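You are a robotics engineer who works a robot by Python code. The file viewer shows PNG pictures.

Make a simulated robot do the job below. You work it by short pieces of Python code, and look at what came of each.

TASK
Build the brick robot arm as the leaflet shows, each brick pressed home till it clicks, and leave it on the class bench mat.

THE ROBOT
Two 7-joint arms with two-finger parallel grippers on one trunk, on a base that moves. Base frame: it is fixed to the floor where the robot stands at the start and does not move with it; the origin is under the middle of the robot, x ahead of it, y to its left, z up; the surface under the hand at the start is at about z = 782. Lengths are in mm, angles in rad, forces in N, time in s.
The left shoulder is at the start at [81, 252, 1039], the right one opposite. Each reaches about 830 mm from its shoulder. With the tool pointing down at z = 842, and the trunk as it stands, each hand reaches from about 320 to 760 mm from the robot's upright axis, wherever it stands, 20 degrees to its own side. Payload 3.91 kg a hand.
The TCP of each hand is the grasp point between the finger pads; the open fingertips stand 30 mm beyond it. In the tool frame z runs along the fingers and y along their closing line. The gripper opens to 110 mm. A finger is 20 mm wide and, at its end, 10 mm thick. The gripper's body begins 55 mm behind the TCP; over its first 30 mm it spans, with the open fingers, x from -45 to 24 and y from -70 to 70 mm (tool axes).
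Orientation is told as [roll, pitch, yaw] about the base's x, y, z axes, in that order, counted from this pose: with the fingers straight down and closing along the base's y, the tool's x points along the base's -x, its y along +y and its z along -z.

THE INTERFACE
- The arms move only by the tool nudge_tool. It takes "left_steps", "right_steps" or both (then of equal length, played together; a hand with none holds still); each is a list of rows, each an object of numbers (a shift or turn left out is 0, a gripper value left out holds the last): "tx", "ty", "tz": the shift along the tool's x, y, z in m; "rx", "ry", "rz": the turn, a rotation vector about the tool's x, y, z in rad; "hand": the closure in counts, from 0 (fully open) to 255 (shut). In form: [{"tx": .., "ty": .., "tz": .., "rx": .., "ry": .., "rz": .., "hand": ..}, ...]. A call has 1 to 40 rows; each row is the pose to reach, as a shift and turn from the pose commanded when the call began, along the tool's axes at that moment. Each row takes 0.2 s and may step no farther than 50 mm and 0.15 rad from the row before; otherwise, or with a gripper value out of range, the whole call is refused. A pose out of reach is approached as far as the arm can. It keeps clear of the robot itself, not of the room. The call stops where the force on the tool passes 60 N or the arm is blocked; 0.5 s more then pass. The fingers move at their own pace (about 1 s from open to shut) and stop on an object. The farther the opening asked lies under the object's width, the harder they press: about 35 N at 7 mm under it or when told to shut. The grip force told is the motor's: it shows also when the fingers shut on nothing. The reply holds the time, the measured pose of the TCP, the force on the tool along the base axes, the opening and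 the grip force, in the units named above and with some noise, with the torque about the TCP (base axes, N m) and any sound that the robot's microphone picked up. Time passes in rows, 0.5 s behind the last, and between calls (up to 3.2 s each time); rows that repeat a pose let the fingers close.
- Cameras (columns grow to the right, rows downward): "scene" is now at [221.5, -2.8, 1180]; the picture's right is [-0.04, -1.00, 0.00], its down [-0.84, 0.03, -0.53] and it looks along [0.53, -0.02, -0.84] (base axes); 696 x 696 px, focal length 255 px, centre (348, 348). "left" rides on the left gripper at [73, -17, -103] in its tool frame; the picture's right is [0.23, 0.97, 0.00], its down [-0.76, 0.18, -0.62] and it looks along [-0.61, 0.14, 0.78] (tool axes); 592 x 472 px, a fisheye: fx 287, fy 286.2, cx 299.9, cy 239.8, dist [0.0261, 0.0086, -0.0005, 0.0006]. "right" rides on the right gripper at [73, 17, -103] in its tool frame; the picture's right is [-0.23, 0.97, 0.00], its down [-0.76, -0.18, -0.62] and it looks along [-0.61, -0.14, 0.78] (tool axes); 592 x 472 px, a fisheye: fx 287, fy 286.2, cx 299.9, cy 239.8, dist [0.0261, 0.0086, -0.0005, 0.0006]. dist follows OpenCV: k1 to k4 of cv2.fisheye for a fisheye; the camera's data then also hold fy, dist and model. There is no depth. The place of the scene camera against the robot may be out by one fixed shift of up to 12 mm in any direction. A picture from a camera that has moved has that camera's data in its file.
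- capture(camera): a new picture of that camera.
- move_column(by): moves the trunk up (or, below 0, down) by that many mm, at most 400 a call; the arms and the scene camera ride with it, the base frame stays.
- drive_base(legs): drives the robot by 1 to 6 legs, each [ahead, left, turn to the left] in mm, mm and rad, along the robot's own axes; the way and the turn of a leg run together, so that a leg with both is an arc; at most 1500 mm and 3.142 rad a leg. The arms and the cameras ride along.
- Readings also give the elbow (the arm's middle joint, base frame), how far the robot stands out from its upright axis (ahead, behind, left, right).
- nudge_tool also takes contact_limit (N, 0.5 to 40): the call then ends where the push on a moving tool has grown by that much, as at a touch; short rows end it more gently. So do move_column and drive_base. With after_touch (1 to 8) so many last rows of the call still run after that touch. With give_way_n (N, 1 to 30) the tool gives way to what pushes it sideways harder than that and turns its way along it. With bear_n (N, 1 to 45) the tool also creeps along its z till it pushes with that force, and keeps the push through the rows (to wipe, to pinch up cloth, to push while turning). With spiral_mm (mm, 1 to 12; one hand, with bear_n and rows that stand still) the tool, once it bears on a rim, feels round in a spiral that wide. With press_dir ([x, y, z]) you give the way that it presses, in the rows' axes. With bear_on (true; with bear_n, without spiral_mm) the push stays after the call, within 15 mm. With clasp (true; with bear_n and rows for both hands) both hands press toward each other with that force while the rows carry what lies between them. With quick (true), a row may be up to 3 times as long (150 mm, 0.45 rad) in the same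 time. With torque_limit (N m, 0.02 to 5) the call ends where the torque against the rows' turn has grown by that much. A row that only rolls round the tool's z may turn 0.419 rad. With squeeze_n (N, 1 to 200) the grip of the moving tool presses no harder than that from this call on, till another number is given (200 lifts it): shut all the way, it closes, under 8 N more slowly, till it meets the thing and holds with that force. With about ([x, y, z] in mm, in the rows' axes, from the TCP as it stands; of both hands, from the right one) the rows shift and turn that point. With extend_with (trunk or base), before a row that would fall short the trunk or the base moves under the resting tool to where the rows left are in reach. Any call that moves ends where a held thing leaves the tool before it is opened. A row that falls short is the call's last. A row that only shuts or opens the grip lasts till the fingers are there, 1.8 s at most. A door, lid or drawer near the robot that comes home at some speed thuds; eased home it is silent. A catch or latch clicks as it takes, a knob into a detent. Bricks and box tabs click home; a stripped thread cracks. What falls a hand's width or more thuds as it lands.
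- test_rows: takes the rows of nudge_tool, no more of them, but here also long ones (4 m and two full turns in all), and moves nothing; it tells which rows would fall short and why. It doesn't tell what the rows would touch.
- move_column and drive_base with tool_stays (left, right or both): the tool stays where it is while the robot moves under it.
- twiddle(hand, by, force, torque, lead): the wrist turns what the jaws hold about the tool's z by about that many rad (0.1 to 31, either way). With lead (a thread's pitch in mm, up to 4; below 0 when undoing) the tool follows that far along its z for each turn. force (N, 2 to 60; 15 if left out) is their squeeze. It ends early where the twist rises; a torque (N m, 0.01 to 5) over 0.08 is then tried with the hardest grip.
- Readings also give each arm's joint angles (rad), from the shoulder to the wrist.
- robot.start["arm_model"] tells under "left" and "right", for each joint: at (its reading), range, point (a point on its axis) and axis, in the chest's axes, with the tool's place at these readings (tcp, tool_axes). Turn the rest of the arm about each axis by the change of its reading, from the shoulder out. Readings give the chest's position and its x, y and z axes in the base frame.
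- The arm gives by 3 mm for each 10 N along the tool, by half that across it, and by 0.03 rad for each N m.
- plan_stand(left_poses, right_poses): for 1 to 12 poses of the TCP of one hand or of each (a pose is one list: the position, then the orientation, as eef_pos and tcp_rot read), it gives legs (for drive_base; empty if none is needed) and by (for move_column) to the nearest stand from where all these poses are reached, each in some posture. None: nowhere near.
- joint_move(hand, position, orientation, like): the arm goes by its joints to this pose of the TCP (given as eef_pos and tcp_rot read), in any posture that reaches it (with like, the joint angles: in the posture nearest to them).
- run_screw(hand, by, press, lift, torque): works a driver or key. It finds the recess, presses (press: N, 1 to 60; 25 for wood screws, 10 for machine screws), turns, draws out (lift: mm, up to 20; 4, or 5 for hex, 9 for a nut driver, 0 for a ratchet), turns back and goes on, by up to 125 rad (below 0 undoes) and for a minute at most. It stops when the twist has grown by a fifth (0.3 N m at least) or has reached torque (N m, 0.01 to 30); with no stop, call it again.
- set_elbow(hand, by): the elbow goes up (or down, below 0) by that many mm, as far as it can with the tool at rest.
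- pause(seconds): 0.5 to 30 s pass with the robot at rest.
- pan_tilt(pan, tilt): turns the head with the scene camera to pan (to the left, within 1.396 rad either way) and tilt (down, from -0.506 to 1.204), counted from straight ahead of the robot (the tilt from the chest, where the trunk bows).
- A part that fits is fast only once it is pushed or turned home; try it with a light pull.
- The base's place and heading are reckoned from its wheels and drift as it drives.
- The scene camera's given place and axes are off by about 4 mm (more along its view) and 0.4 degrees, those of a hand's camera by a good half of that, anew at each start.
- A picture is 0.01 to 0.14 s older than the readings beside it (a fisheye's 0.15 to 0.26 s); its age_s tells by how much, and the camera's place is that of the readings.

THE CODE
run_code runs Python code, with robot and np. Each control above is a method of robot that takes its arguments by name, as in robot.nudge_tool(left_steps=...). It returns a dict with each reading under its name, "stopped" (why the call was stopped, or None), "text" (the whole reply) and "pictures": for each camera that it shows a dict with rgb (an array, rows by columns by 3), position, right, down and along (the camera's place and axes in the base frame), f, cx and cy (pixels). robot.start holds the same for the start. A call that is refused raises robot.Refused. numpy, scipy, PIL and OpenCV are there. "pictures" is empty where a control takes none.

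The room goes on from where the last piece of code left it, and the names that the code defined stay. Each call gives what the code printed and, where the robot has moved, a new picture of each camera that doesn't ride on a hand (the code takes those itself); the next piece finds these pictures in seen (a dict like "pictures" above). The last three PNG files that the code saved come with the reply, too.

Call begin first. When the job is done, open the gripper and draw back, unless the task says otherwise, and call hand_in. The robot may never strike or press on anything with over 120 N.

Request:
begin()

```text
The code runs in /workdir/runs/start0.
clock: 0.0
left_eef_pos: [383.0, 251.1, 1101.2]
left_tcp_rot: [0.0, 0.0, 0.0]
left_contact_force: [-0.4, -0.5, -0.4]
left_moment: [0.03, -0.01, 0.01]
left_width: 110.0
left_gripper_force: 0.0
left_joint angles: [0.316, 2.356, 0.796, 2.019, 2.409, -1.545, 0.867]
left_elbow: [167.2, 471.7, 1273.5]
right_eef_pos: [428.8, -54.8, 1043.6]
right_tcp_rot: [0.001, 0.001, 0.0]
right_contact_force: [0.6, 0.0, 0.5]
right_moment: [-0.01, -0.01, -0.04]
right_width: 110.1
right_gripper_force: 0.1
right_joint angles: [2.456, 0.37, -1.319, 1.801, -1.204, 1.843, -1.623]
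right_elbow: [383.6, -345.5, 1143.7]
trunk travel left (down, up): [-300.0, 214.0]
robot x, y, heading: [0.2, -0.5, 0.008]
stands out: [480.0, 316.0, 551.0, 409.0]
chest position: [64.2, 0.6, 1050.6]
chest axes: [[0.8328, 0.0, -0.5536], [0.0, 1.0, 0.0], [0.5536, 0.0, 0.8328]]
head pan, tilt: [-0.038, 1.007]
at 0 s; pictures: scene
```

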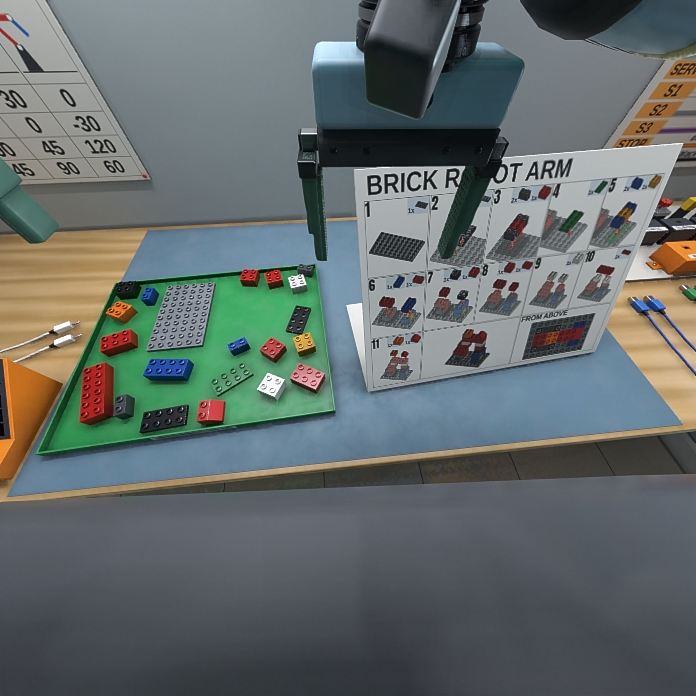

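```python
from PIL import Image
import cv2, json
print(robot.start.keys())
print(robot.start['text'][:3000])
for k,v in robot.start['pictures'].items():
    print(k, {a:(b if a!='rgb' else b.shape) for a,b in v.items()})
for c in ['left','right']:
    r=robot.capture(camera=c)
    p=r['pictures'][c]
    print(c,{a:(b if a!='rgb' else b.shape) for a,b in p.items()})
    Image.fromarray(p['rgb']).save(f'{c}.png')
print(r.keys())
print(robot.start['arm_model'])
```

```text
dict_keys(['stopped', 'text', 'clock', 'left_eef_pos', 'left_tcp_rot', 'left_contact_force', 'left_moment', 'left_width', 'left_gripper_force', 'left_joint angles', 'left_elbow', 'right_eef_pos', 'right_tcp_rot', 'right_contact_force', 'right_moment', 'right_width', 'right_gripper_force', 'right_joint angles', 'right_elbow', 'trunk travel left (down, up)', 'robot x, y, heading', 'stands out', 'chest position', 'chest axes', 'head pan, tilt', 'pictures', 'arm_model'])
clock: 0.0
left_eef_pos: [383.0, 251.1, 1101.2]
left_tcp_rot: [0.0, 0.0, 0.0]
left_contact_force: [-0.4, -0.5, -0.4]
left_moment: [0.03, -0.01, 0.01]
left_width: 110.0
left_gripper_force: 0.0
left_joint angles: [0.316, 2.356, 0.796, 2.019, 2.409, -1.545, 0.867]
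left_elbow: [167.2, 471.7, 1273.5]
right_eef_pos: [428.8, -54.8, 1043.6]
right_tcp_rot: [0.001, 0.001, 0.0]
right_contact_force: [0.6, 0.0, 0.5]
right_moment: [-0.01, -0.01, -0.04]
right_width: 110.1
right_gripper_force: 0.1
right_joint angles: [2.456, 0.37, -1.319, 1.801, -1.204, 1.843, -1.623]
right_elbow: [383.6, -345.5, 1143.7]
trunk travel left (down, up): [-300.0, 214.0]
robot x, y, heading: [0.2, -0.5, 0.008]
stands out: [480.0, 316.0, 551.0, 409.0]
chest position: [64.2, 0.6, 1050.6]
chest axes: [[0.8328, 0.0, -0.5536], [0.0, 1.0, 0.0], [0.5536, 0.0, 0.8328]]
head pan, tilt: [-0.038, 1.007]
scene {'position': array([ 221.5,   -2.8, 1180. ]), 'right': array([-0.0376, -0.9993,  0.    ]), 'down': array([-0.8443,  0.0318, -0.5349]), 'along': array([ 0.5346, -0.0201, -0.8449]), 'f': 255.3, 'cx': 348.0, 'cy': 348.0, 'age_s': 0.045, 'rgb': (696, 696, 3)}
right {'position': array([ 354.5,  -38. , 1146.4]), 'right': array([2.274e-01, 9.738e-01, 8.000e-04]), 'down': array([ 0.7612, -0.1782,  0.6236]), 'along': array([ 0.6074, -0.1412, -0.7817]), 'f': 287.0, 'cx': 299.9, 'cy': 239.8, 'fy': 286.2, 'dist': array([ 0.0261,  0.0086, -0.0005,  0.0006]), 'model': 'fisheye', 'age_s': 0.176, 'rgb': (472, 592, 3)}
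left {'position': array([ 311.7,  236. , 1200.5]), 'right': array([-0.2282,  0.9736, -0.001 ]), 'down': array([0.7616, 0.1791, 0.6229]), 'along': array([ 0.6066,  0.1413, -0.7823]), 'f': 287.0, 'cx': 299.9, 'cy': 239.8, 'fy': 286.2, 'dist': array([ 0.0261,  0.0086, -0.0005,  0.0006]), 'model': 'fisheye', 'age_s': 0.205, 'rgb': (472, 592, 3)}
left {'position': array([ 311.7,  236. , 1200.5]), 'right': array([-0.2282,  0.9736, -0.001 ]), 'down': array([0.7616, 0.1791, 0.6229]), 'along': array([ 0.6066,  0.1413, -0.7823]), 'f': 287.0, 'cx': 299.9, 'cy': 239.8, 'fy': 286.2, 'dist': array([ 0.0261,  0.0086, -0.0005,  0.0006]), 'model': 'fisheye', 'age_s': 0.205, 'rgb': (472, 592, 3)}
right {'position': array([ 354.5,  -38. , 1146.4]), 'right': array([2.274e-01, 9.738e-01, 8.000e-04]), 'down': array([ 0.7612, -0.1782,  0.6236]), 'along': array([ 0.6074, -0.1412, -0.7817]), 'f': 287.0, 'cx': 299.9, 'cy': 239.8, 'fy': 286.2, 'dist': array([ 0.0261,  0.0086, -0.0005,  0.0006]), 'model': 'fisheye', 'age_s': 0.176, 'rgb': (472, 592, 3)}
dict_keys(['stopped', 'text', 'taken', 'pictures'])
{'left': {'at': [0.31521, 2.35672, 0.79517, 2.01917, 2.40943, -1.54392, 0.86656], 'range': [[-1.15192, 2.96706], [-0.40143, 2.56563], [-2.56563, 2.56563], [0.03491, 2.51327], [-2.86234, 2.86234], [-2.00713, 2.00713], [-3.00197, 3.00197]], 'point': [[20.0, 182.0, 0.0], [20.0, 252.0, 0.0], [-1.9, 322.6, 67.2], [-37.7, 472.0, 244.8], [17.5, 409.7, 305.1], [133.2, 250.6, 375.3], [163.7, 250.6, 329.5]], 'axis': [[0.0, -1.0, 0.0], [0.9508, 0.0, 0.3099], [0.2193, -0.7067, -0.6727], [0.8322, 0.4954, -0.2491], [-0.554, 0.7615, -0.3363], [-0.6343, -0.6478, -0.4219], [-0.5538, 0.0001, 0.8327]], 'slides': [False, False, False, False, False, False, False], 'tcp': [238.4, 250.6, 217.1], 'tool_axes': [[-0.8327, -0.0005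, -0.5538], [-0.0004, 1.0, -0.0003], [0.5538, -0.0001, -0.8327]]}, 'right': {'at': [2.45585, 0.37001, -1.31929, 1.80153, -1.20498, 1.84289, -1.62333], 'range': [[-1.15192, 2.96706], [-0.40143, 2.56563], [-2.56563, 2.56563], [0.03491, 2.51327], [-2.86234, 2.86234], [-2.00713, 2.00713], [-3.00197, 3.00197]], 'point': [[20.0, -182.0, 0.0], [20.0, -252.0, 0.0], [78.9, -288.1, 72.0], [217.3, -345.3, 253.0], [224.3, -255.1, 301.8], [202.1, -54.2, 354.6], [232.5, -54.2, 308.8]], 'axis': [[0.0, -1.0, 0.0], [0.774, 0.0, -0.6332], [0.5903, -0.3617, 0.7216], [-0.8066, -0.232, 0.5436], [-0.1065, 0.9617, 0.2524], [-0.8314, 0.0531, -0.5531], [0.5539, 0.0005, -0.8326]], 'slides': [False, False, False, False, False, False, False], 'tcp': [307.3, -54.1, 196.4], 'tool_axes': [[-0.8326, 0.0006, -0.5539], [0.0002, 1.0, 0.0008], [0.5539, 0.0005, -0.8326]]}}
at 0 s; pictures: left.png, right.png
```

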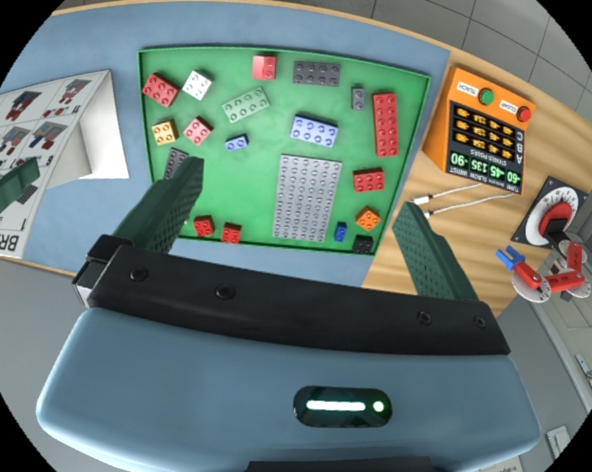

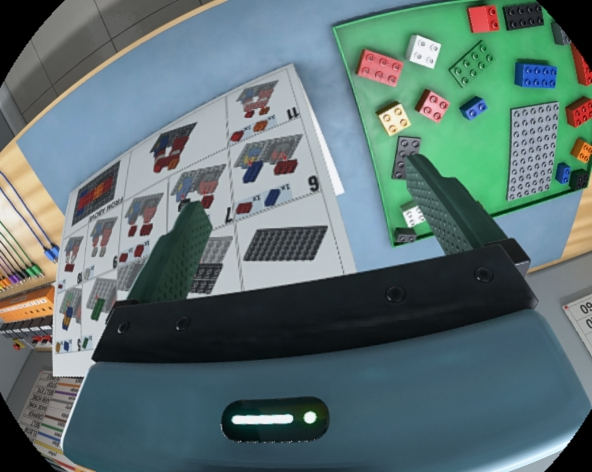

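```python
from scipy.spatial.transform import Rotation as Rot
R0=np.array([[-1,0,0],[0,1,0],[0,0,-1.]])  # columns tool axes
def rpy2R(r): return Rot.from_euler('xyz',r).as_matrix()@R0
def R2rpy(R): return Rot.from_matrix(R@R0.T).as_euler('xyz')
def ray(p,u,v):
    u=np.asarray(u,float);v=np.asarray(v,float)
    if p.get('model')=='fisheye':
        x=(u-p['cx'])/p['f']; y=(v-p['cy'])/p['fy']
        td=np.hypot(x,y); th=td.copy(); k=p['dist']
        for i in range(8):
            t2=th*th
            th=th-(th*(1+k[0]*t2+k[1]*t2**2+k[2]*t2**3+k[3]*t2**4)-td)/(1+3*k[0]*t2+5*k[1]*t2**2+7*k[2]*t2**3+9*k[3]*t2**4)
        s=np.sin(th)/np.maximum(td,1e-9)
        d=np.stack([x*s,y*s,np.cos(th)],-1)
    else:
        d=np.stack([(u-p['cx'])/p['f'],(v-p['cy'])/p['f'],np.ones_like(u)],-1)
        d=d/np.linalg.norm(d,axis=-1,keepdims=True)
    M=np.array([p['right'],p['down'],p['along']])
    return d@M
def proj(p,X):
    X=np.asarray(X,float)
    M=np.array([p['right'],p['down'],p['along']])
    c=(X-np.array(p['position']))@M.T
    if p.get('model')=='fisheye':
        r=np.hypot(c[...,0],c[...,1]); th=np.arctan2(r,c[...,2]); k=p['dist']; t2=th*th
        td=th*(1+k[0]*t2+k[1]*t2**2+k[2]*t2**3+k[3]*t2**4)
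        s=td/np.maximum(r,1e-9)
        return np.stack([p['cx']+p['f']*c[...,0]*s,p['cy']+p['fy']*c[...,1]*s],-1)
    else:
        return np.stack([p['cx']+p['f']*c[...,0]/c[...,2],p['cy']+p['f']*c[...,1]/c[...,2]],-1)
def onz(p,u,v,z):
    d=ray(p,u,v); o=np.array(p['position'])
    return o+d*((z-o[2])/d[...,2])[...,None]
def tri(obs):
    A=np.zeros((3,3));b=np.zeros(3)
    for p,u,v in obs:
        d=ray(p,u,v);P=np.eye(3)-np.outer(d,d);A+=P;b+=P@np.array(p['position'])
    return np.linalg.solve(A,b)
S0=robot.start['pictures']['scene']
for n,(u,v) in dict(lbl=(370,391),lbr=(594,352),t1=(38,455),t2=(334,413),t3=(316,264),t4=(115,283),m1=(8,495),m2=(683,425),m3=(148,231),foot=(347,305),pl1=(148,351),pl2=(203,346),pl3=(215,283),pl4=(166,285)).items():
    print(n,onz(S0,u,v,782).round(0))
R1=robot.capture(camera='right')['pictures']['right']
print(tri([(S0,355,168),(R1,372,290)]))
print(tri([(S0,370,391),(R1,293,63)]))
print(tri([(S0,594,352),(R1,68,196)]))
print(tri([(S0,683,143),(R1,53,376)]))
im=Image.fromarray(S0['rgb']).crop((340,130,696,400)).resize((1424,1080),Image.LANCZOS); im.save('a.png')
im=Image.fromarray(S0['rgb']).crop((20,240,350,470)).resize((1320,920),Image.LANCZOS); im.save('b.png')
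```

```text
lbl [387. -46. 782.]
lbr [ 448. -461.  782.]
t1 [306. 446. 782.]
t2 [352.  15. 782.]
t3 [708.  54. 782.]
t4 [662. 494. 782.]
m1 [256. 456. 782.]
m2 [ 313. -526.  782.]
m3 [853. 494. 782.]
foot [578. -14. 782.]
pl1 [481. 354. 782.]
pl2 [488. 256. 782.]
pl3 [653. 274. 782.]
pl4 [651. 379. 782.]
[ 425.74324492  -23.38544967 1091.60673052]
[373.79000433 -46.09999812 812.52447961]
[ 437.7900583  -443.02565212  806.32207854]
[ 568.16841308 -407.3471404  1056.20067524]
at 0 s; pictures: a.png, b.png
```

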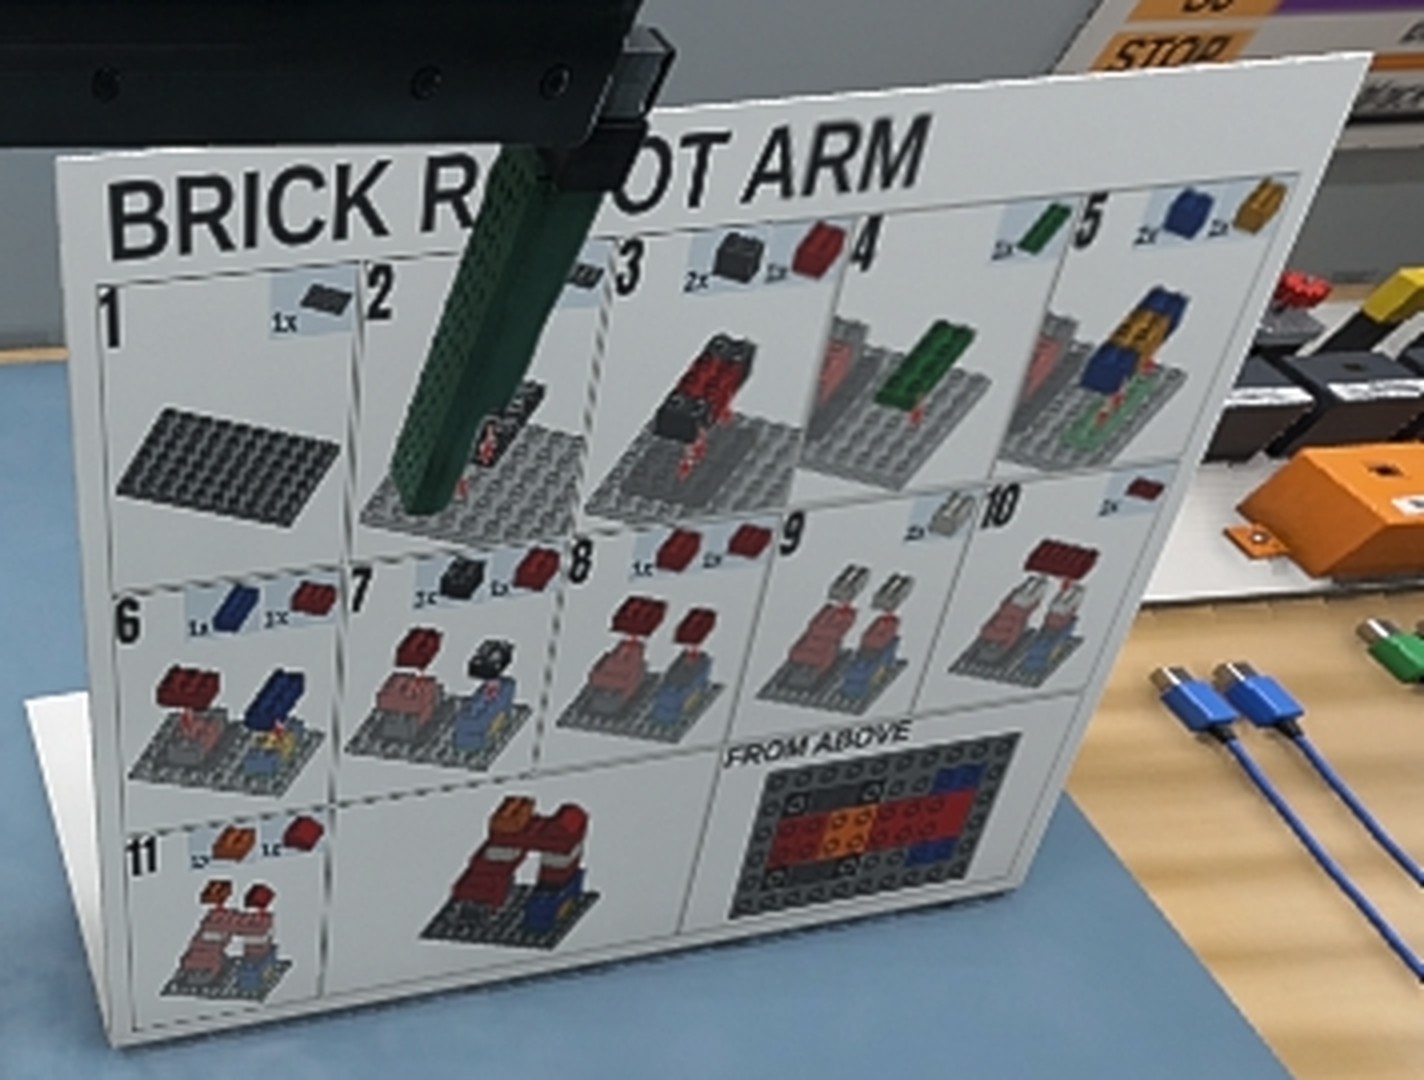

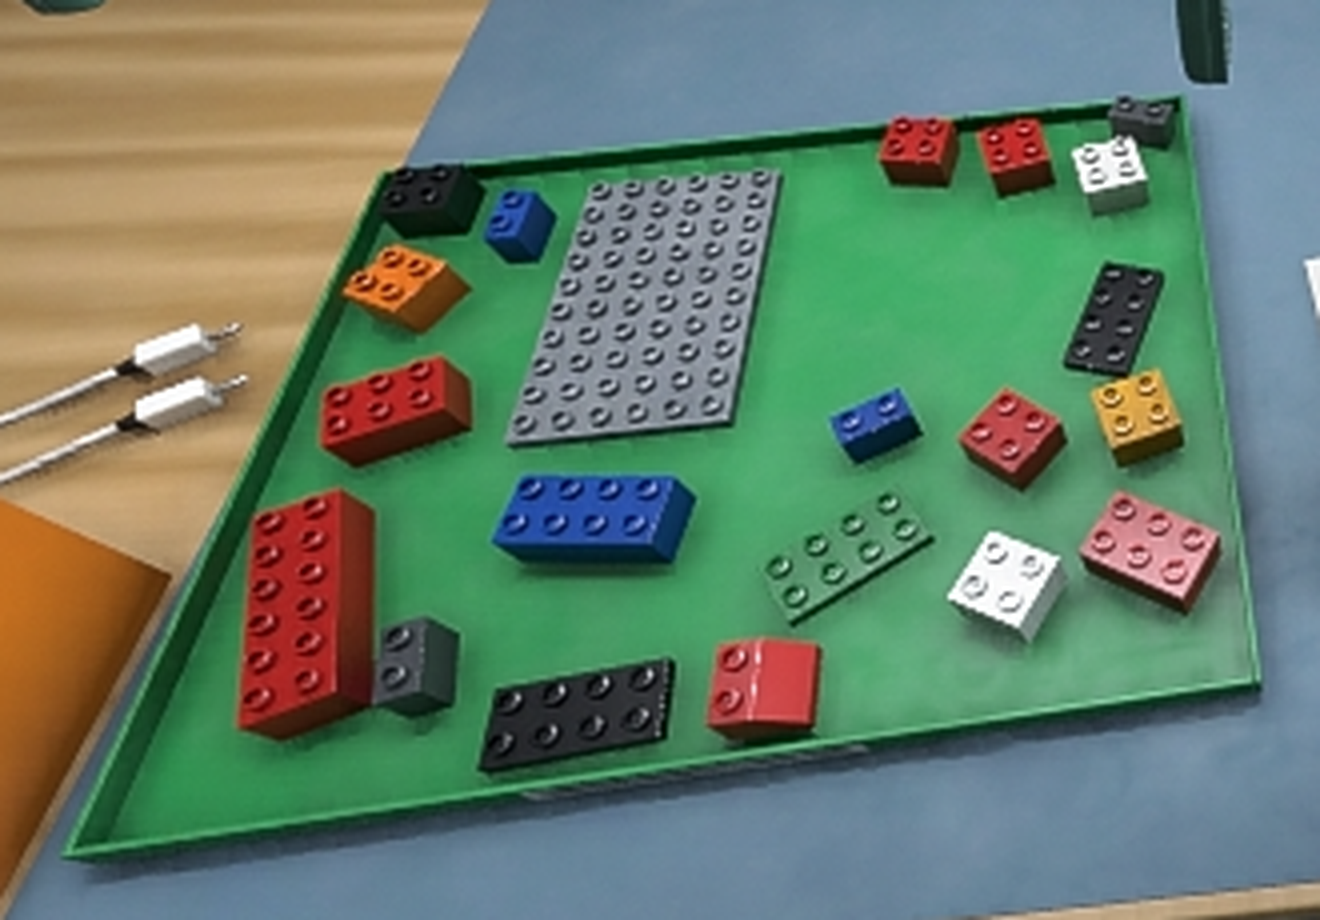

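```python
import time
class St: pass
st=St(); st.r=robot.start
def upd(r):
    if 'left_eef_pos' in r or 'right_eef_pos' in r:
        d=dict(st.r); d.update(r); st.r=d
    return r
def pose(h):
    return np.array(st.r[h+'_eef_pos'],float), rpy2R(st.r[h+'_tcp_rot'])
def mkrows(h,pos,R,step=40,astep=0.12,hand=None,frm=None,nmin=1,hold=0):
    p0,Rc=frm if frm is not None else pose(h)
    if pos is None: pos=p0
    if R is None: R=Rc
    d=Rc.T@(np.array(pos,float)-p0); rv=Rot.from_matrix(Rc.T@R).as_rotvec()
    n=int(max(nmin,np.ceil(np.linalg.norm(d)/step),np.ceil(np.linalg.norm(rv)/astep)))
    rows=[]
    for i in range(1,n+1):
        s=i/n
        row=dict(tx=d[0]*s/1e3,ty=d[1]*s/1e3,tz=d[2]*s/1e3,rx=rv[0]*s,ry=rv[1]*s,rz=rv[2]*s)
        row={k:float(v) for k,v in row.items()}
        if hand is not None: row['hand']=hand
        rows.append(row)
    rows+= [dict(rows[-1]) for _ in range(hold)]
    return rows
def brief(h,r=None):
    r=r or st.r
    print(h,'t',r.get('clock'),'pos',np.round(r[h+'_eef_pos'],1),'rot',np.round(r[h+'_tcp_rot'],3),'F',r[h+'_contact_force'],'M',r[h+'_moment'],'w',r[h+'_width'],'g',r[h+'_gripper_force'],'stop',r.get('stopped'))
def goto(h,pos=None,R=None,step=40,astep=0.12,hand=None,hold=0,nmin=1,quiet=False,**kw):
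    rows=mkrows(h,pos,R,step,astep,hand,hold=hold,nmin=nmin)
    r=upd(robot.nudge_tool(**{h+'_steps':rows},**kw))
    if not quiet or r['stopped']: brief(h,r)
    return r
def test(h,pos,R):
    rows=mkrows(h,pos,R)
    r=robot.test_rows(**{h+'_steps':rows}); print(r['text']); return r
def cap(c):
    return robot.capture(camera=c)['pictures'][c]
test('right',[330,-120,1060],rpy2R([0,0,0]))
test('right',[380,-120,1000],rpy2R([0,-0.7,0.14]))
print(rpy2R([0,-0.7,0.14]))
```

```text
right hand would fall short: row 3 (row 3: the arm would meet the robot's body; short by 40.0 mm and 0.0 rad; the last pose is in reach with the trunk moved by 50.0 mm; with extend_with the robot looks for a place from which the rows are in reach)
right hand would fall short: row 6 (row 6: joint 4 at its end (1 is at the shoulder); short by 9.0 mm and 0.07 rad; the last pose is in reach with the trunk moved by 200.0 mm; with extend_with the robot looks for a place from which the rows are in reach)
[[-0.75735897 -0.13954311  0.63791466]
 [-0.10672846  0.990216    0.08989614]
 [-0.64421769  0.         -0.76484219]]
at 0 s; pictures: scene
```

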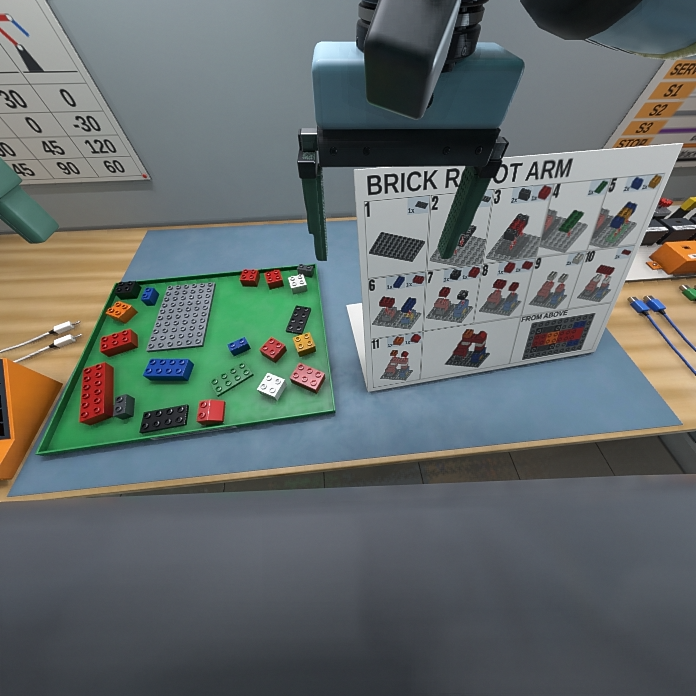

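```python
ims=[]
for pan,tilt in [(1.39,0.7),(-1.39,0.7),(0,0.3)]:
    r=upd(robot.pan_tilt(pan=pan,tilt=tilt))
    p=cap('scene'); ims.append(p['rgb'])
Image.fromarray(np.hstack(ims)).save('a.png')
r=upd(robot.pan_tilt(pan=0,tilt=1.0))
print(r['text'])
```

```text
clock: 8.2
left_eef_pos: [383.0, 251.1, 1101.2]
left_tcp_rot: [0.0, 0.0, 0.0]
left_contact_force: [-0.6, 0.3, 0.2]
left_moment: [0.01, 0.0, 0.0]
left_width: 110.0
left_gripper_force: 0.1
left_joint angles: [0.316, 2.356, 0.796, 2.019, 2.409, -1.545, 0.867]
left_elbow: [167.2, 471.7, 1273.5]
right_eef_pos: [428.8, -54.8, 1043.7]
right_tcp_rot: [0.001, 0.001, 0.0]
right_contact_force: [0.2, -0.1, 0.3]
right_moment: [-0.01, 0.0, -0.05]
right_width: 110.1
right_gripper_force: 0.0
right_joint angles: [2.456, 0.37, -1.319, 1.801, -1.204, 1.843, -1.623]
right_elbow: [383.6, -345.5, 1143.7]
trunk travel left (down, up): [-300.0, 214.0]
robot x, y, heading: [0.2, -0.5, 0.008]
stands out: [480.0, 316.0, 551.0, 409.0]
chest position: [64.2, 0.6, 1050.6]
chest axes: [[0.8328, 0.0, -0.5536], [0.0, 1.0, 0.0], [0.5536, 0.0, 0.8328]]
head pan, tilt: [0.0, 0.998]
at 8 s; pictures: scene
```

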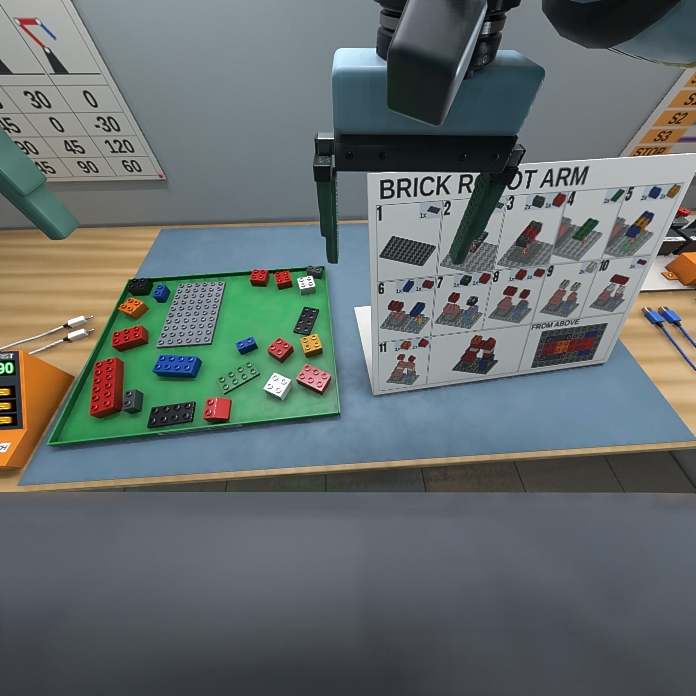

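View /workdir/runs/start0/a.png

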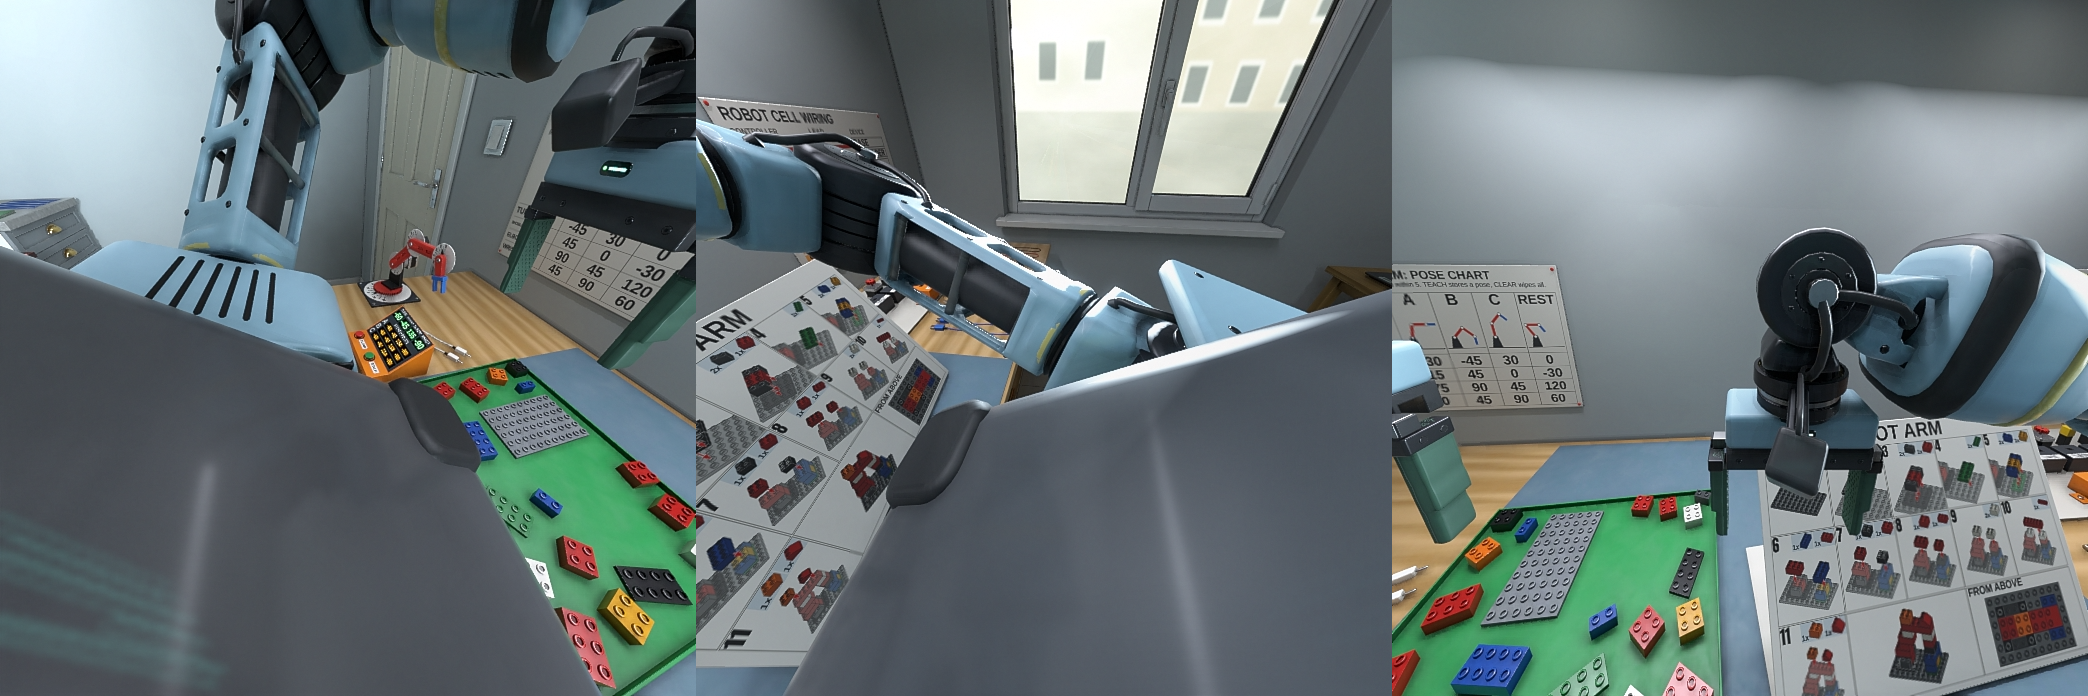

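```python
r=upd(robot.drive_base(legs=[[-200,0,0]]))
print(r['text'])
test('right',[330,-120,1000],rpy2R([0,-0.7,0.14]))
```

```text
clock: 10.2
left_eef_pos: [184.1, 249.1, 1098.5]
left_tcp_rot: [0.002, -0.001, -0.005]
left_contact_force: [0.1, 0.1, -0.2]
left_moment: [-0.01, 0.02, -0.03]
left_width: 110.0
left_gripper_force: 0.0
left_joint angles: [0.316, 2.356, 0.796, 2.019, 2.41, -1.545, 0.867]
left_elbow: [-25.4, 469.8, 1277.5]
right_eef_pos: [228.7, -55.8, 1043.8]
right_tcp_rot: [-0.001, -0.002, -0.006]
right_contact_force: [0.0, 0.4, -1.0]
right_moment: [-0.02, -0.04, 0.0]
right_width: 110.1
right_gripper_force: 0.1
right_joint angles: [2.456, 0.37, -1.319, 1.801, -1.204, 1.843, -1.623]
right_elbow: [186.2, -346.6, 1139.3]
trunk travel left (down, up): [-300.0, 214.0]
robot x, y, heading: [-197.4, -0.7, -0.004]
stands out: [480.0, 316.0, 551.0, 409.0]
chest position: [-134.8, -0.8, 1049.7]
chest axes: [[0.8331, -0.0032, -0.5531], [0.0038, 1.0, 0.0], [0.5531, -0.0021, 0.8331]]
head pan, tilt: [0.0, 0.998]
every row is in reach
at 10 s; pictures: scene
```

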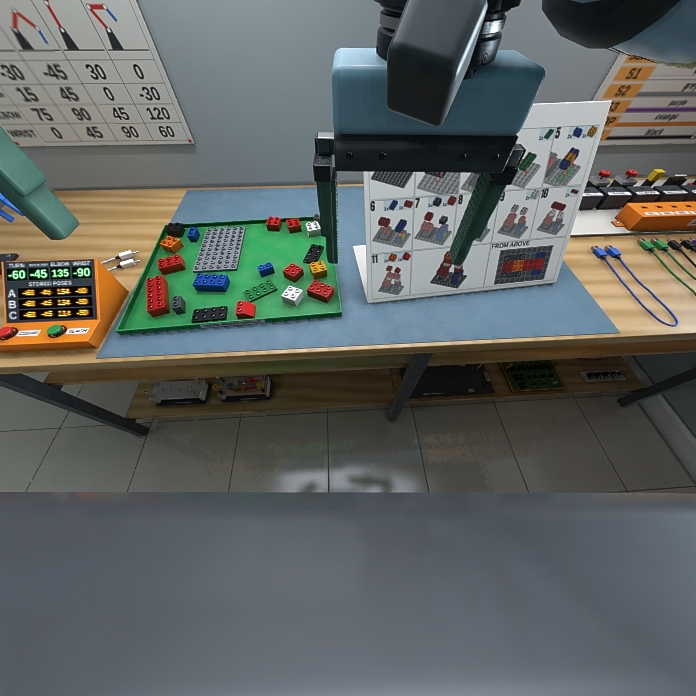

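```python
S1=seen['scene']
for n,o in dict(bl=[(S0,370,391),(S1,367,303)],br=[(S0,594,352),(S1,556,283)],tr=[(S0,683,143),(S1,611,100)]).items():
    print(n,tri(o).round(0))
goto('right',[330,-180,1000],rpy2R([0,-0.75,0.14]))
print(st.r['right_elbow'],st.r['right_joint angles'])
p=cap('right'); Image.fromarray(p['rgb'][::-1,::-1]).resize((1184,944),Image.LANCZOS).save('a.png')
L1=p
```

```text
bl [384. -43. 791.]
br [ 449. -463.  782.]
tr [ 597. -440. 1047.]
right t 12.2 pos [ 331.9 -181.6  998.3] rot [ 0.    -0.749  0.142] F [0.7, 0.2, -0.2] M [-0.03, -0.01, 0.01] w 110.1 g 0.0 stop None
[111.6, -488.6, 1086.5] [2.356, 0.876, -1.456, 2.211, -2.009, 1.435, -1.927]
at 12 s; pictures: scene, a.png
```

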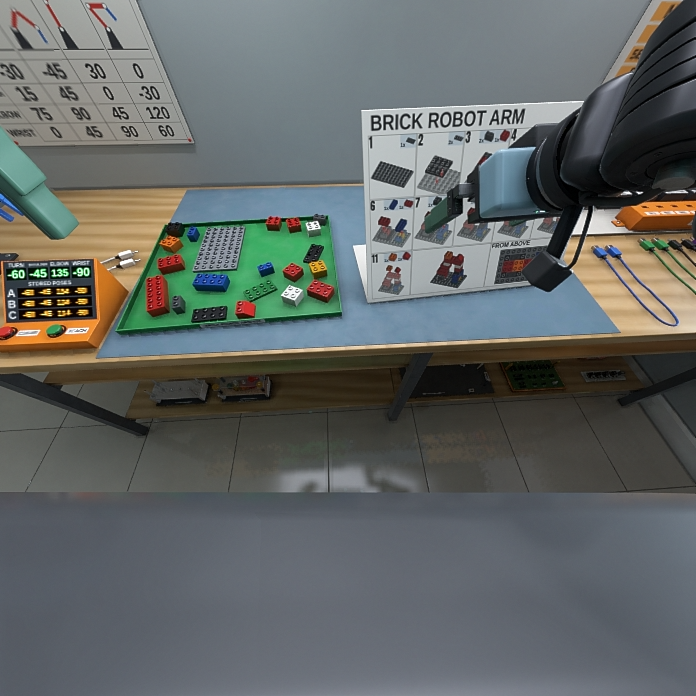

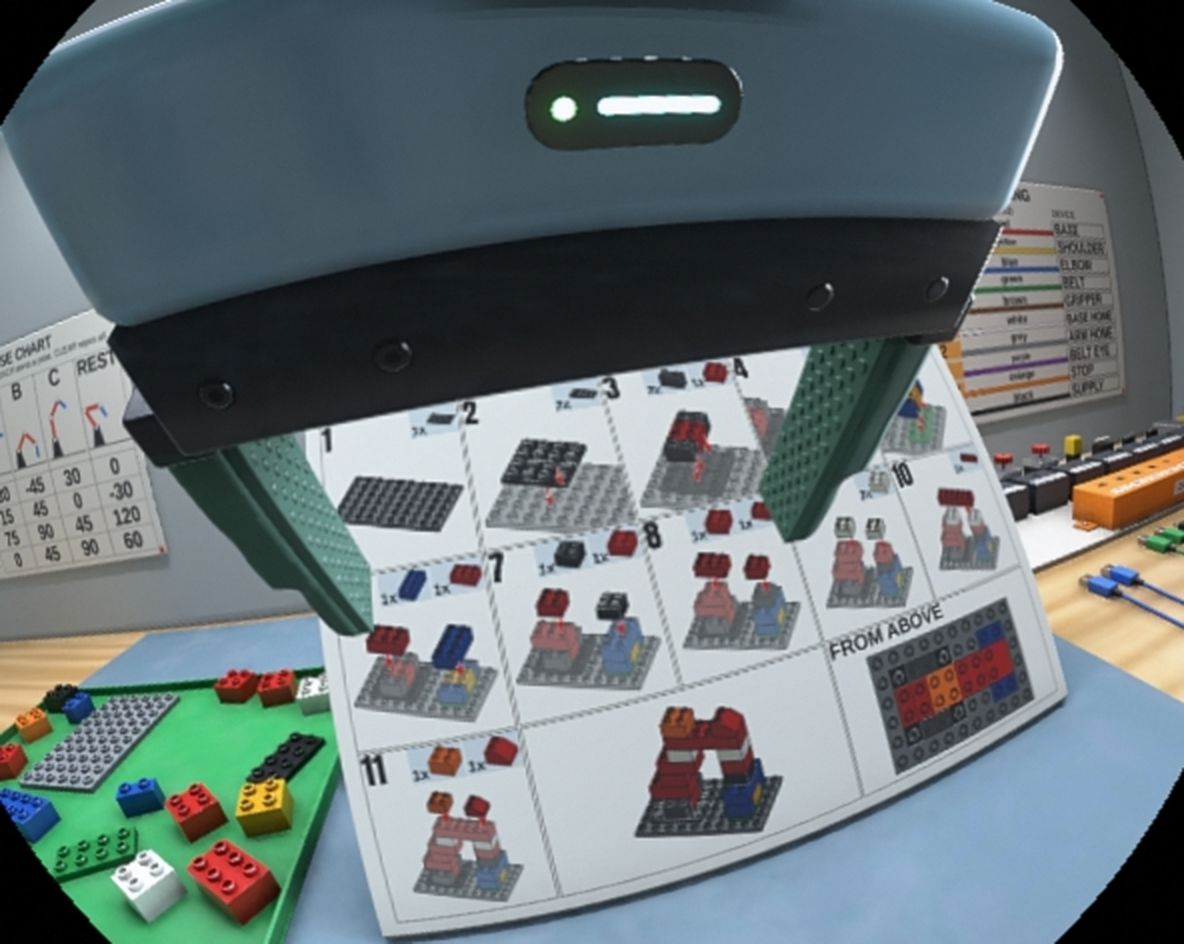

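```python
S2=seen['scene']
def fl(x,y,s=2): return (591-((x+.5)/s-.5),471-((y+.5)/s-.5))
bl=tri([(S0,370,391),(S1,367,303),(L1,*fl(386,938))])
br=tri([(S0,594,352),(S1,556,283),(L1,*fl(1067,696))])
tr=tri([(S0,683,143),(S1,611,100)])
tl=tri([(S0,355,168),(S2,361,110)])
print(bl,br,tr,tl)
ex=(br-bl); W=np.linalg.norm(ex); ex/=W
up=((tr-br)+(tl-bl))/2; up-=ex*(up@ex); H=np.linalg.norm(up); up/=H
nrm=np.cross(ex,up); print(W,H,ex,up,nrm)
LF=dict(o=bl,ex=ex,up=up,n=nrm)
def rect(p,a0,a1,b0,b1,res=0.25,interp=cv2.INTER_CUBIC):
    a=np.arange(a0,a1,res); b=np.arange(b1,b0,-res)
    A,B=np.meshgrid(a,b)
    X=LF['o']+A[...,None]*LF['ex']+B[...,None]*LF['up']
    uv=proj(p,X).astype(np.float32)
    return cv2.remap(p['rgb'],uv[...,0],uv[...,1],interp)
Image.fromarray(rect(L1,-10,440,-10,310,0.35)).save('a.png')
```

```text
[388.6046154  -44.78034519 777.25058806] [ 450.18214956 -469.81270077  778.4989878 ] [ 596.83302817 -440.14581489 1046.70387056] [ 533.13456943  -22.23633092 1050.78548283]
429.47159917549465 308.5954345410904 [ 0.14337976 -0.98966348  0.00290683] [0.47372319 0.07120996 0.87779011] [-0.86892381 -0.1244803   0.47903661]
at 12 s; pictures: a.png
```

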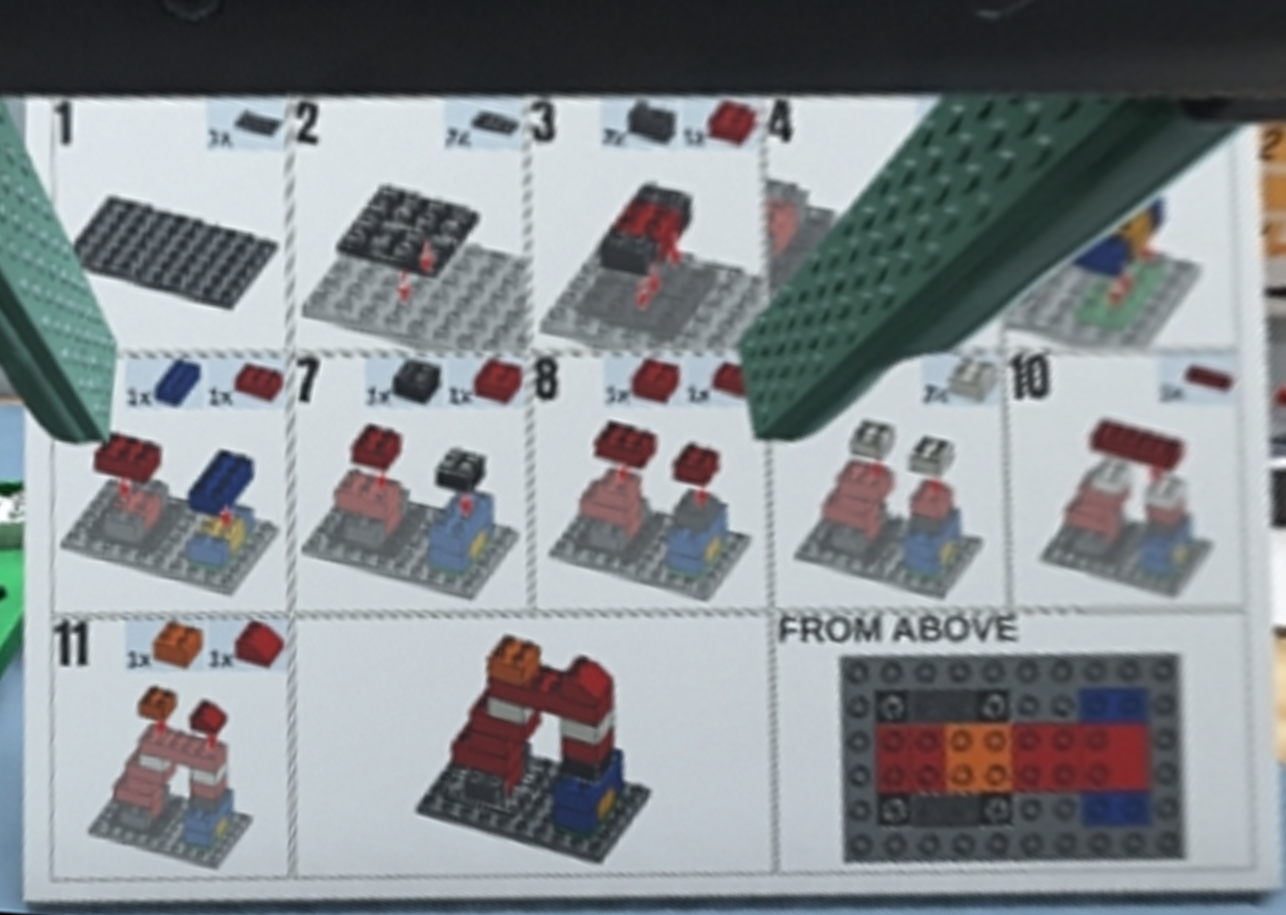

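```python
def leafpose(a,b,pitch=-1.2,clear=27,off=35):
    R=rpy2R([0,pitch,0.144])
    T=LF['o']+a*LF['ex']+b*LF['up']
    camt=np.array([73,17,-103.])
    tipdepth=max(-(R@(np.array([sx,0,30.])-camt))@LF['n'] for sx in (-10,10))
    cam=T+LF['n']*(tipdepth+clear)-LF['up']*off+LF['ex']*(-10)
    return cam-R@camt,R
LP={}
for i,a in enumerate([50,130,215,300,380]):
    P,R=leafpose(a,220); print(P.round(0))
    r=robot.test_rows(right_steps=mkrows('right',P,R)); print(r['text'])
for i,a in enumerate([50,130,215,300,380]):
    P,R=leafpose(a,135); print(P.round(0))
    r=robot.test_rows(right_steps=mkrows('right',P,R)); print(r['text'])
for i,a in enumerate([50,170,340]):
    P,R=leafpose(a,50); print(P.round(0))
    r=robot.test_rows(right_steps=mkrows('right',P,R)); print(r['text'])
```

```text
[ 475.  -89. 1043.]
every row is in reach
[ 486. -168. 1043.]
every row is in reach
[ 498. -253. 1043.]
every row is in reach
[ 510. -337. 1043.]
every row is in reach
[ 522. -416. 1044.]
every row is in reach
[434. -95. 968.]
every row is in reach
[ 446. -174.  968.]
every row is in reach
[ 458. -259.  969.]
every row is in reach
[ 470. -343.  969.]
every row is in reach
[ 482. -422.  969.]
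every row is in reach
[ 394. -101.  894.]
every row is in reach
[ 411. -220.  894.]
right hand would fall short: row 4 (row 4: joint 5 at its end (1 is at the shoulder); short by 11.0 mm and 0.035 rad; another posture of the arm reaches the last pose; with extend_with the robot looks for a place from which the rows are in reach)
[ 436. -388.  894.]
every row is in reach
at 12 s; pictures: scene
```

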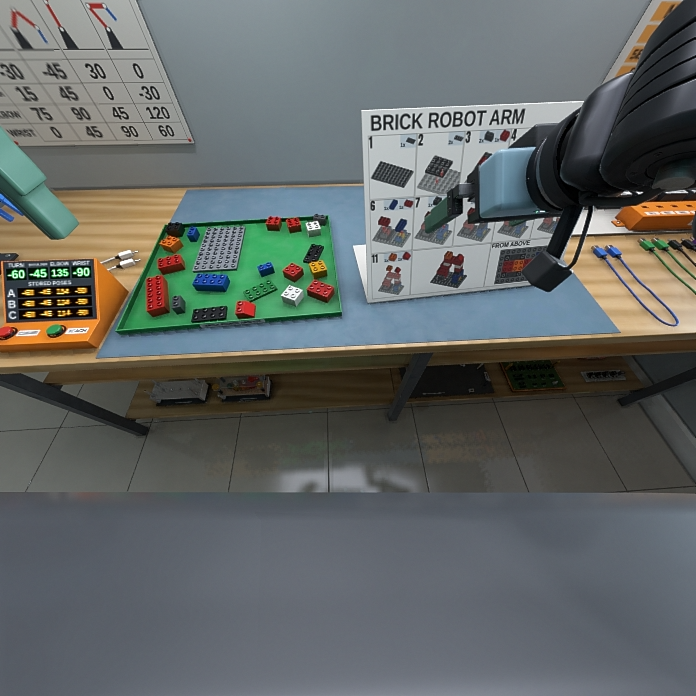

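```python
P,R=leafpose(130,215)
goto('right',P+LF['n']*30,R)
goto('right',P,R,contact_limit=3)
p=cap('right'); LP[(130,215)]=p
Image.fromarray(p['rgb'][::-1,::-1]).resize((1184,944),Image.LANCZOS).save('a.png')
Image.fromarray(rect(p,80,180,165,275,0.12)).save('b.png')
```

```text
right t 13.5 pos [ 455.2 -169.1 1052.3] rot [-0.002 -1.199  0.142] F [-0.7, -0.5, 0.1] M [0.02, 0.01, -0.04] w 110.1 g 0.1 stop None
right t 15.2 pos [ 483.5 -170.6 1039.7] rot [ 1.000e-03 -1.197e+00  1.470e-01] F [-0.6, 0.6, -0.7] M [0.04, 0.01, 0.02] w 110.1 g 0.0 stop None
at 15 s; pictures: scene, a.png, b.png
```

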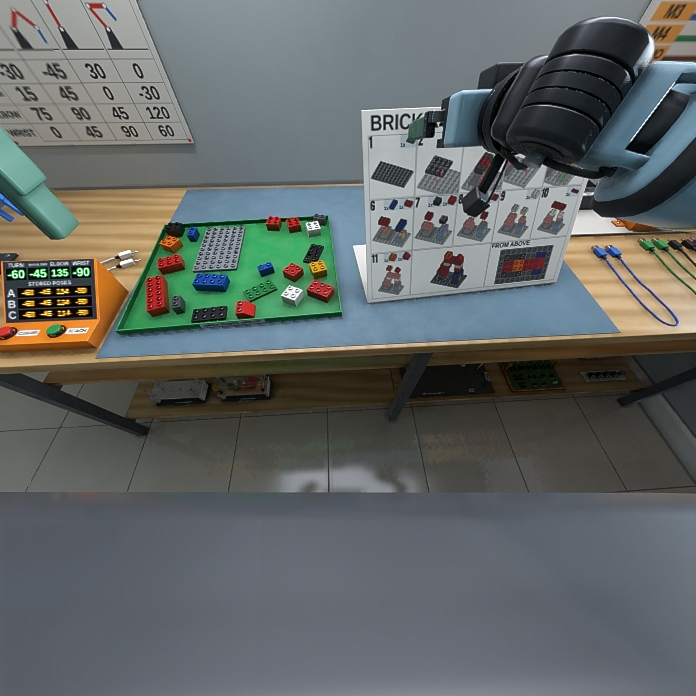

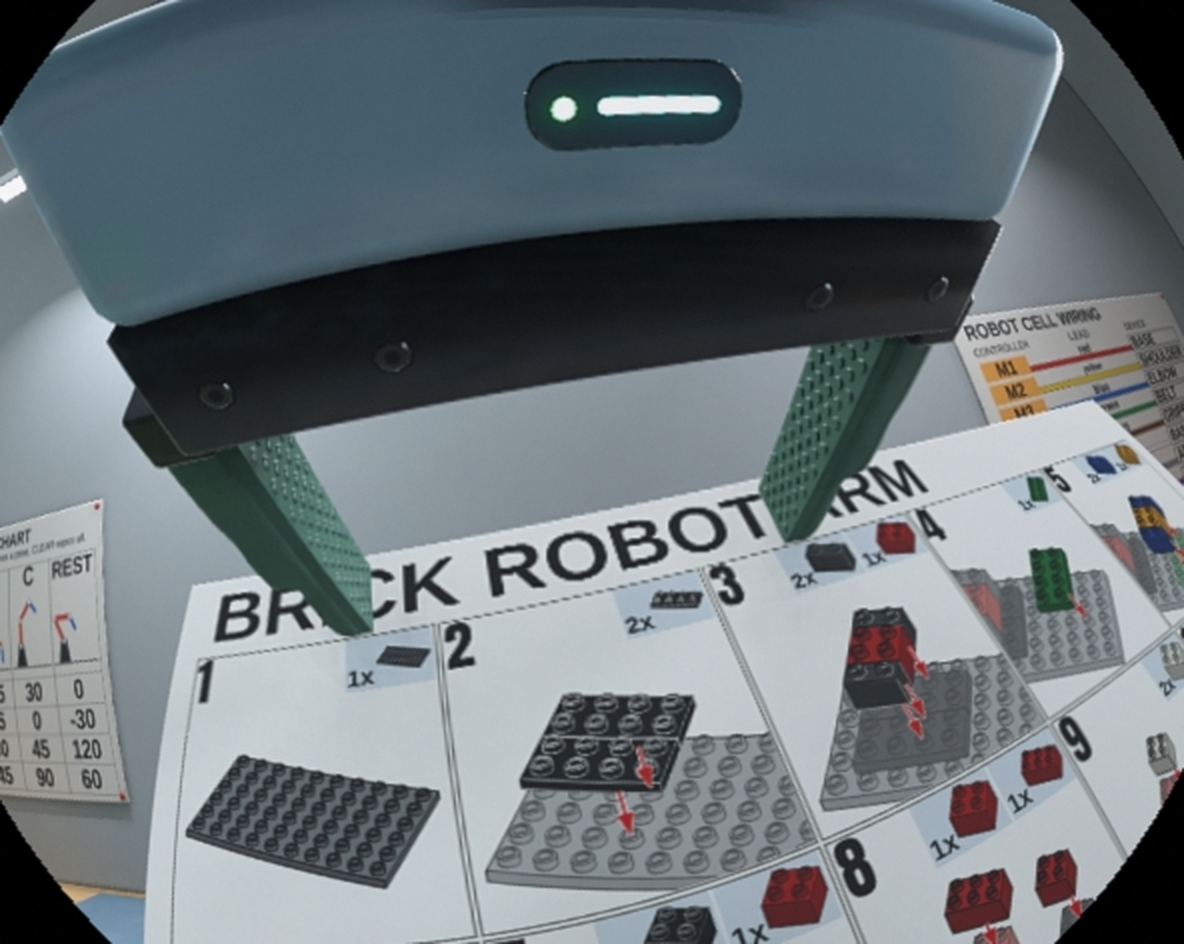

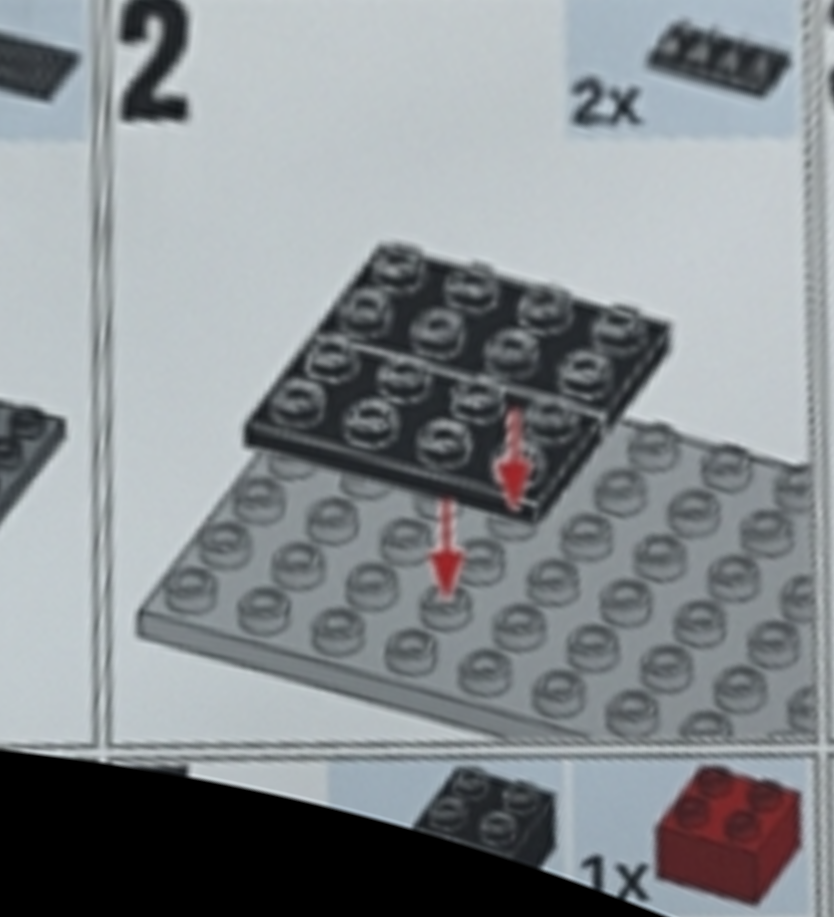

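```python
for a,b in [(215,215),(300,215),(380,215),(380,130),(300,130),(215,130),(130,130),(50,130)]:
    P,R=leafpose(a,b)
    r=goto('right',P,R,step=25)
    if r['stopped']: break
    LP[(a,b)]=cap('right')
def panel(a,b,res=0.13,w=46,h=50): return rect(LP[(a,b)],a-w,a+w,b-h,b+h,res)
Image.fromarray(np.hstack([rect(LP[(a,215)],a-46,a+46,175,272,0.14) for a in (215,300,380)])).save('a.png')
Image.fromarray(np.hstack([rect(LP[(a,130)],a-46,a+46,88,182,0.14) for a in (50,130,215)])).save('b.png')
Image.fromarray(np.hstack([rect(LP[(a,130)],a-46,a+46,88,182,0.14) for a in (300,380)])).save('c.png')
```

```text
right t 16.4 pos [ 498.7 -253.7 1037.4] rot [ 1.000e-03 -1.205e+00  1.470e-01] F [0.0, 0.1, 0.0] M [0.03, -0.01, 0.0] w 110.1 g 0.0 stop None
right t 18.5 pos [ 506.9 -335.7 1040.2] rot [ 0.003 -1.199  0.133] F [-0.2, 0.0, -1.4] M [-0.04, 0.01, -0.03] w 110.1 g 0.1 stop None
right t 19.8 pos [ 520.9 -416.  1040.3] rot [ 0.005 -1.201  0.144] F [-0.4, 0.0, 0.4] M [0.01, 0.0, 0.0] w 110.1 g 0.1 stop None
right t 20.9 pos [ 479.3 -422.9  964.3] rot [ 0.004 -1.2    0.144] F [0.5, -0.5, 0.1] M [-0.01, -0.01, 0.01] w 110.1 g 0.0 stop None
right t 22.1 pos [ 467.  -342.6  963.1] rot [ 0.003 -1.199  0.136] F [-0.3, 0.4, 0.1] M [0.02, 0.02, -0.03] w 110.1 g 0.1 stop None
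right t 23.4 pos [ 454.8 -259.7  962.2] rot [ 0.002 -1.2    0.143] F [-0.6, 0.8, -0.3] M [0.0, 0.01, -0.01] w 110.1 g 0.1 stop None
right t 24.6 pos [ 442.9 -174.5  964.4] rot [ 0.002 -1.2    0.143] F [-0.1, -0.2, 0.8] M [0.0, -0.01, 0.01] w 110.1 g 0.1 stop None
right t 25.8 pos [433.5 -95.9 963.1] rot [ 0.002 -1.2    0.143] F [0.0, 0.1, -0.1] M [0.01, 0.01, 0.0] w 110.1 g 0.0 stop None
at 26 s; pictures: scene, a.png, b.png, c.png
```

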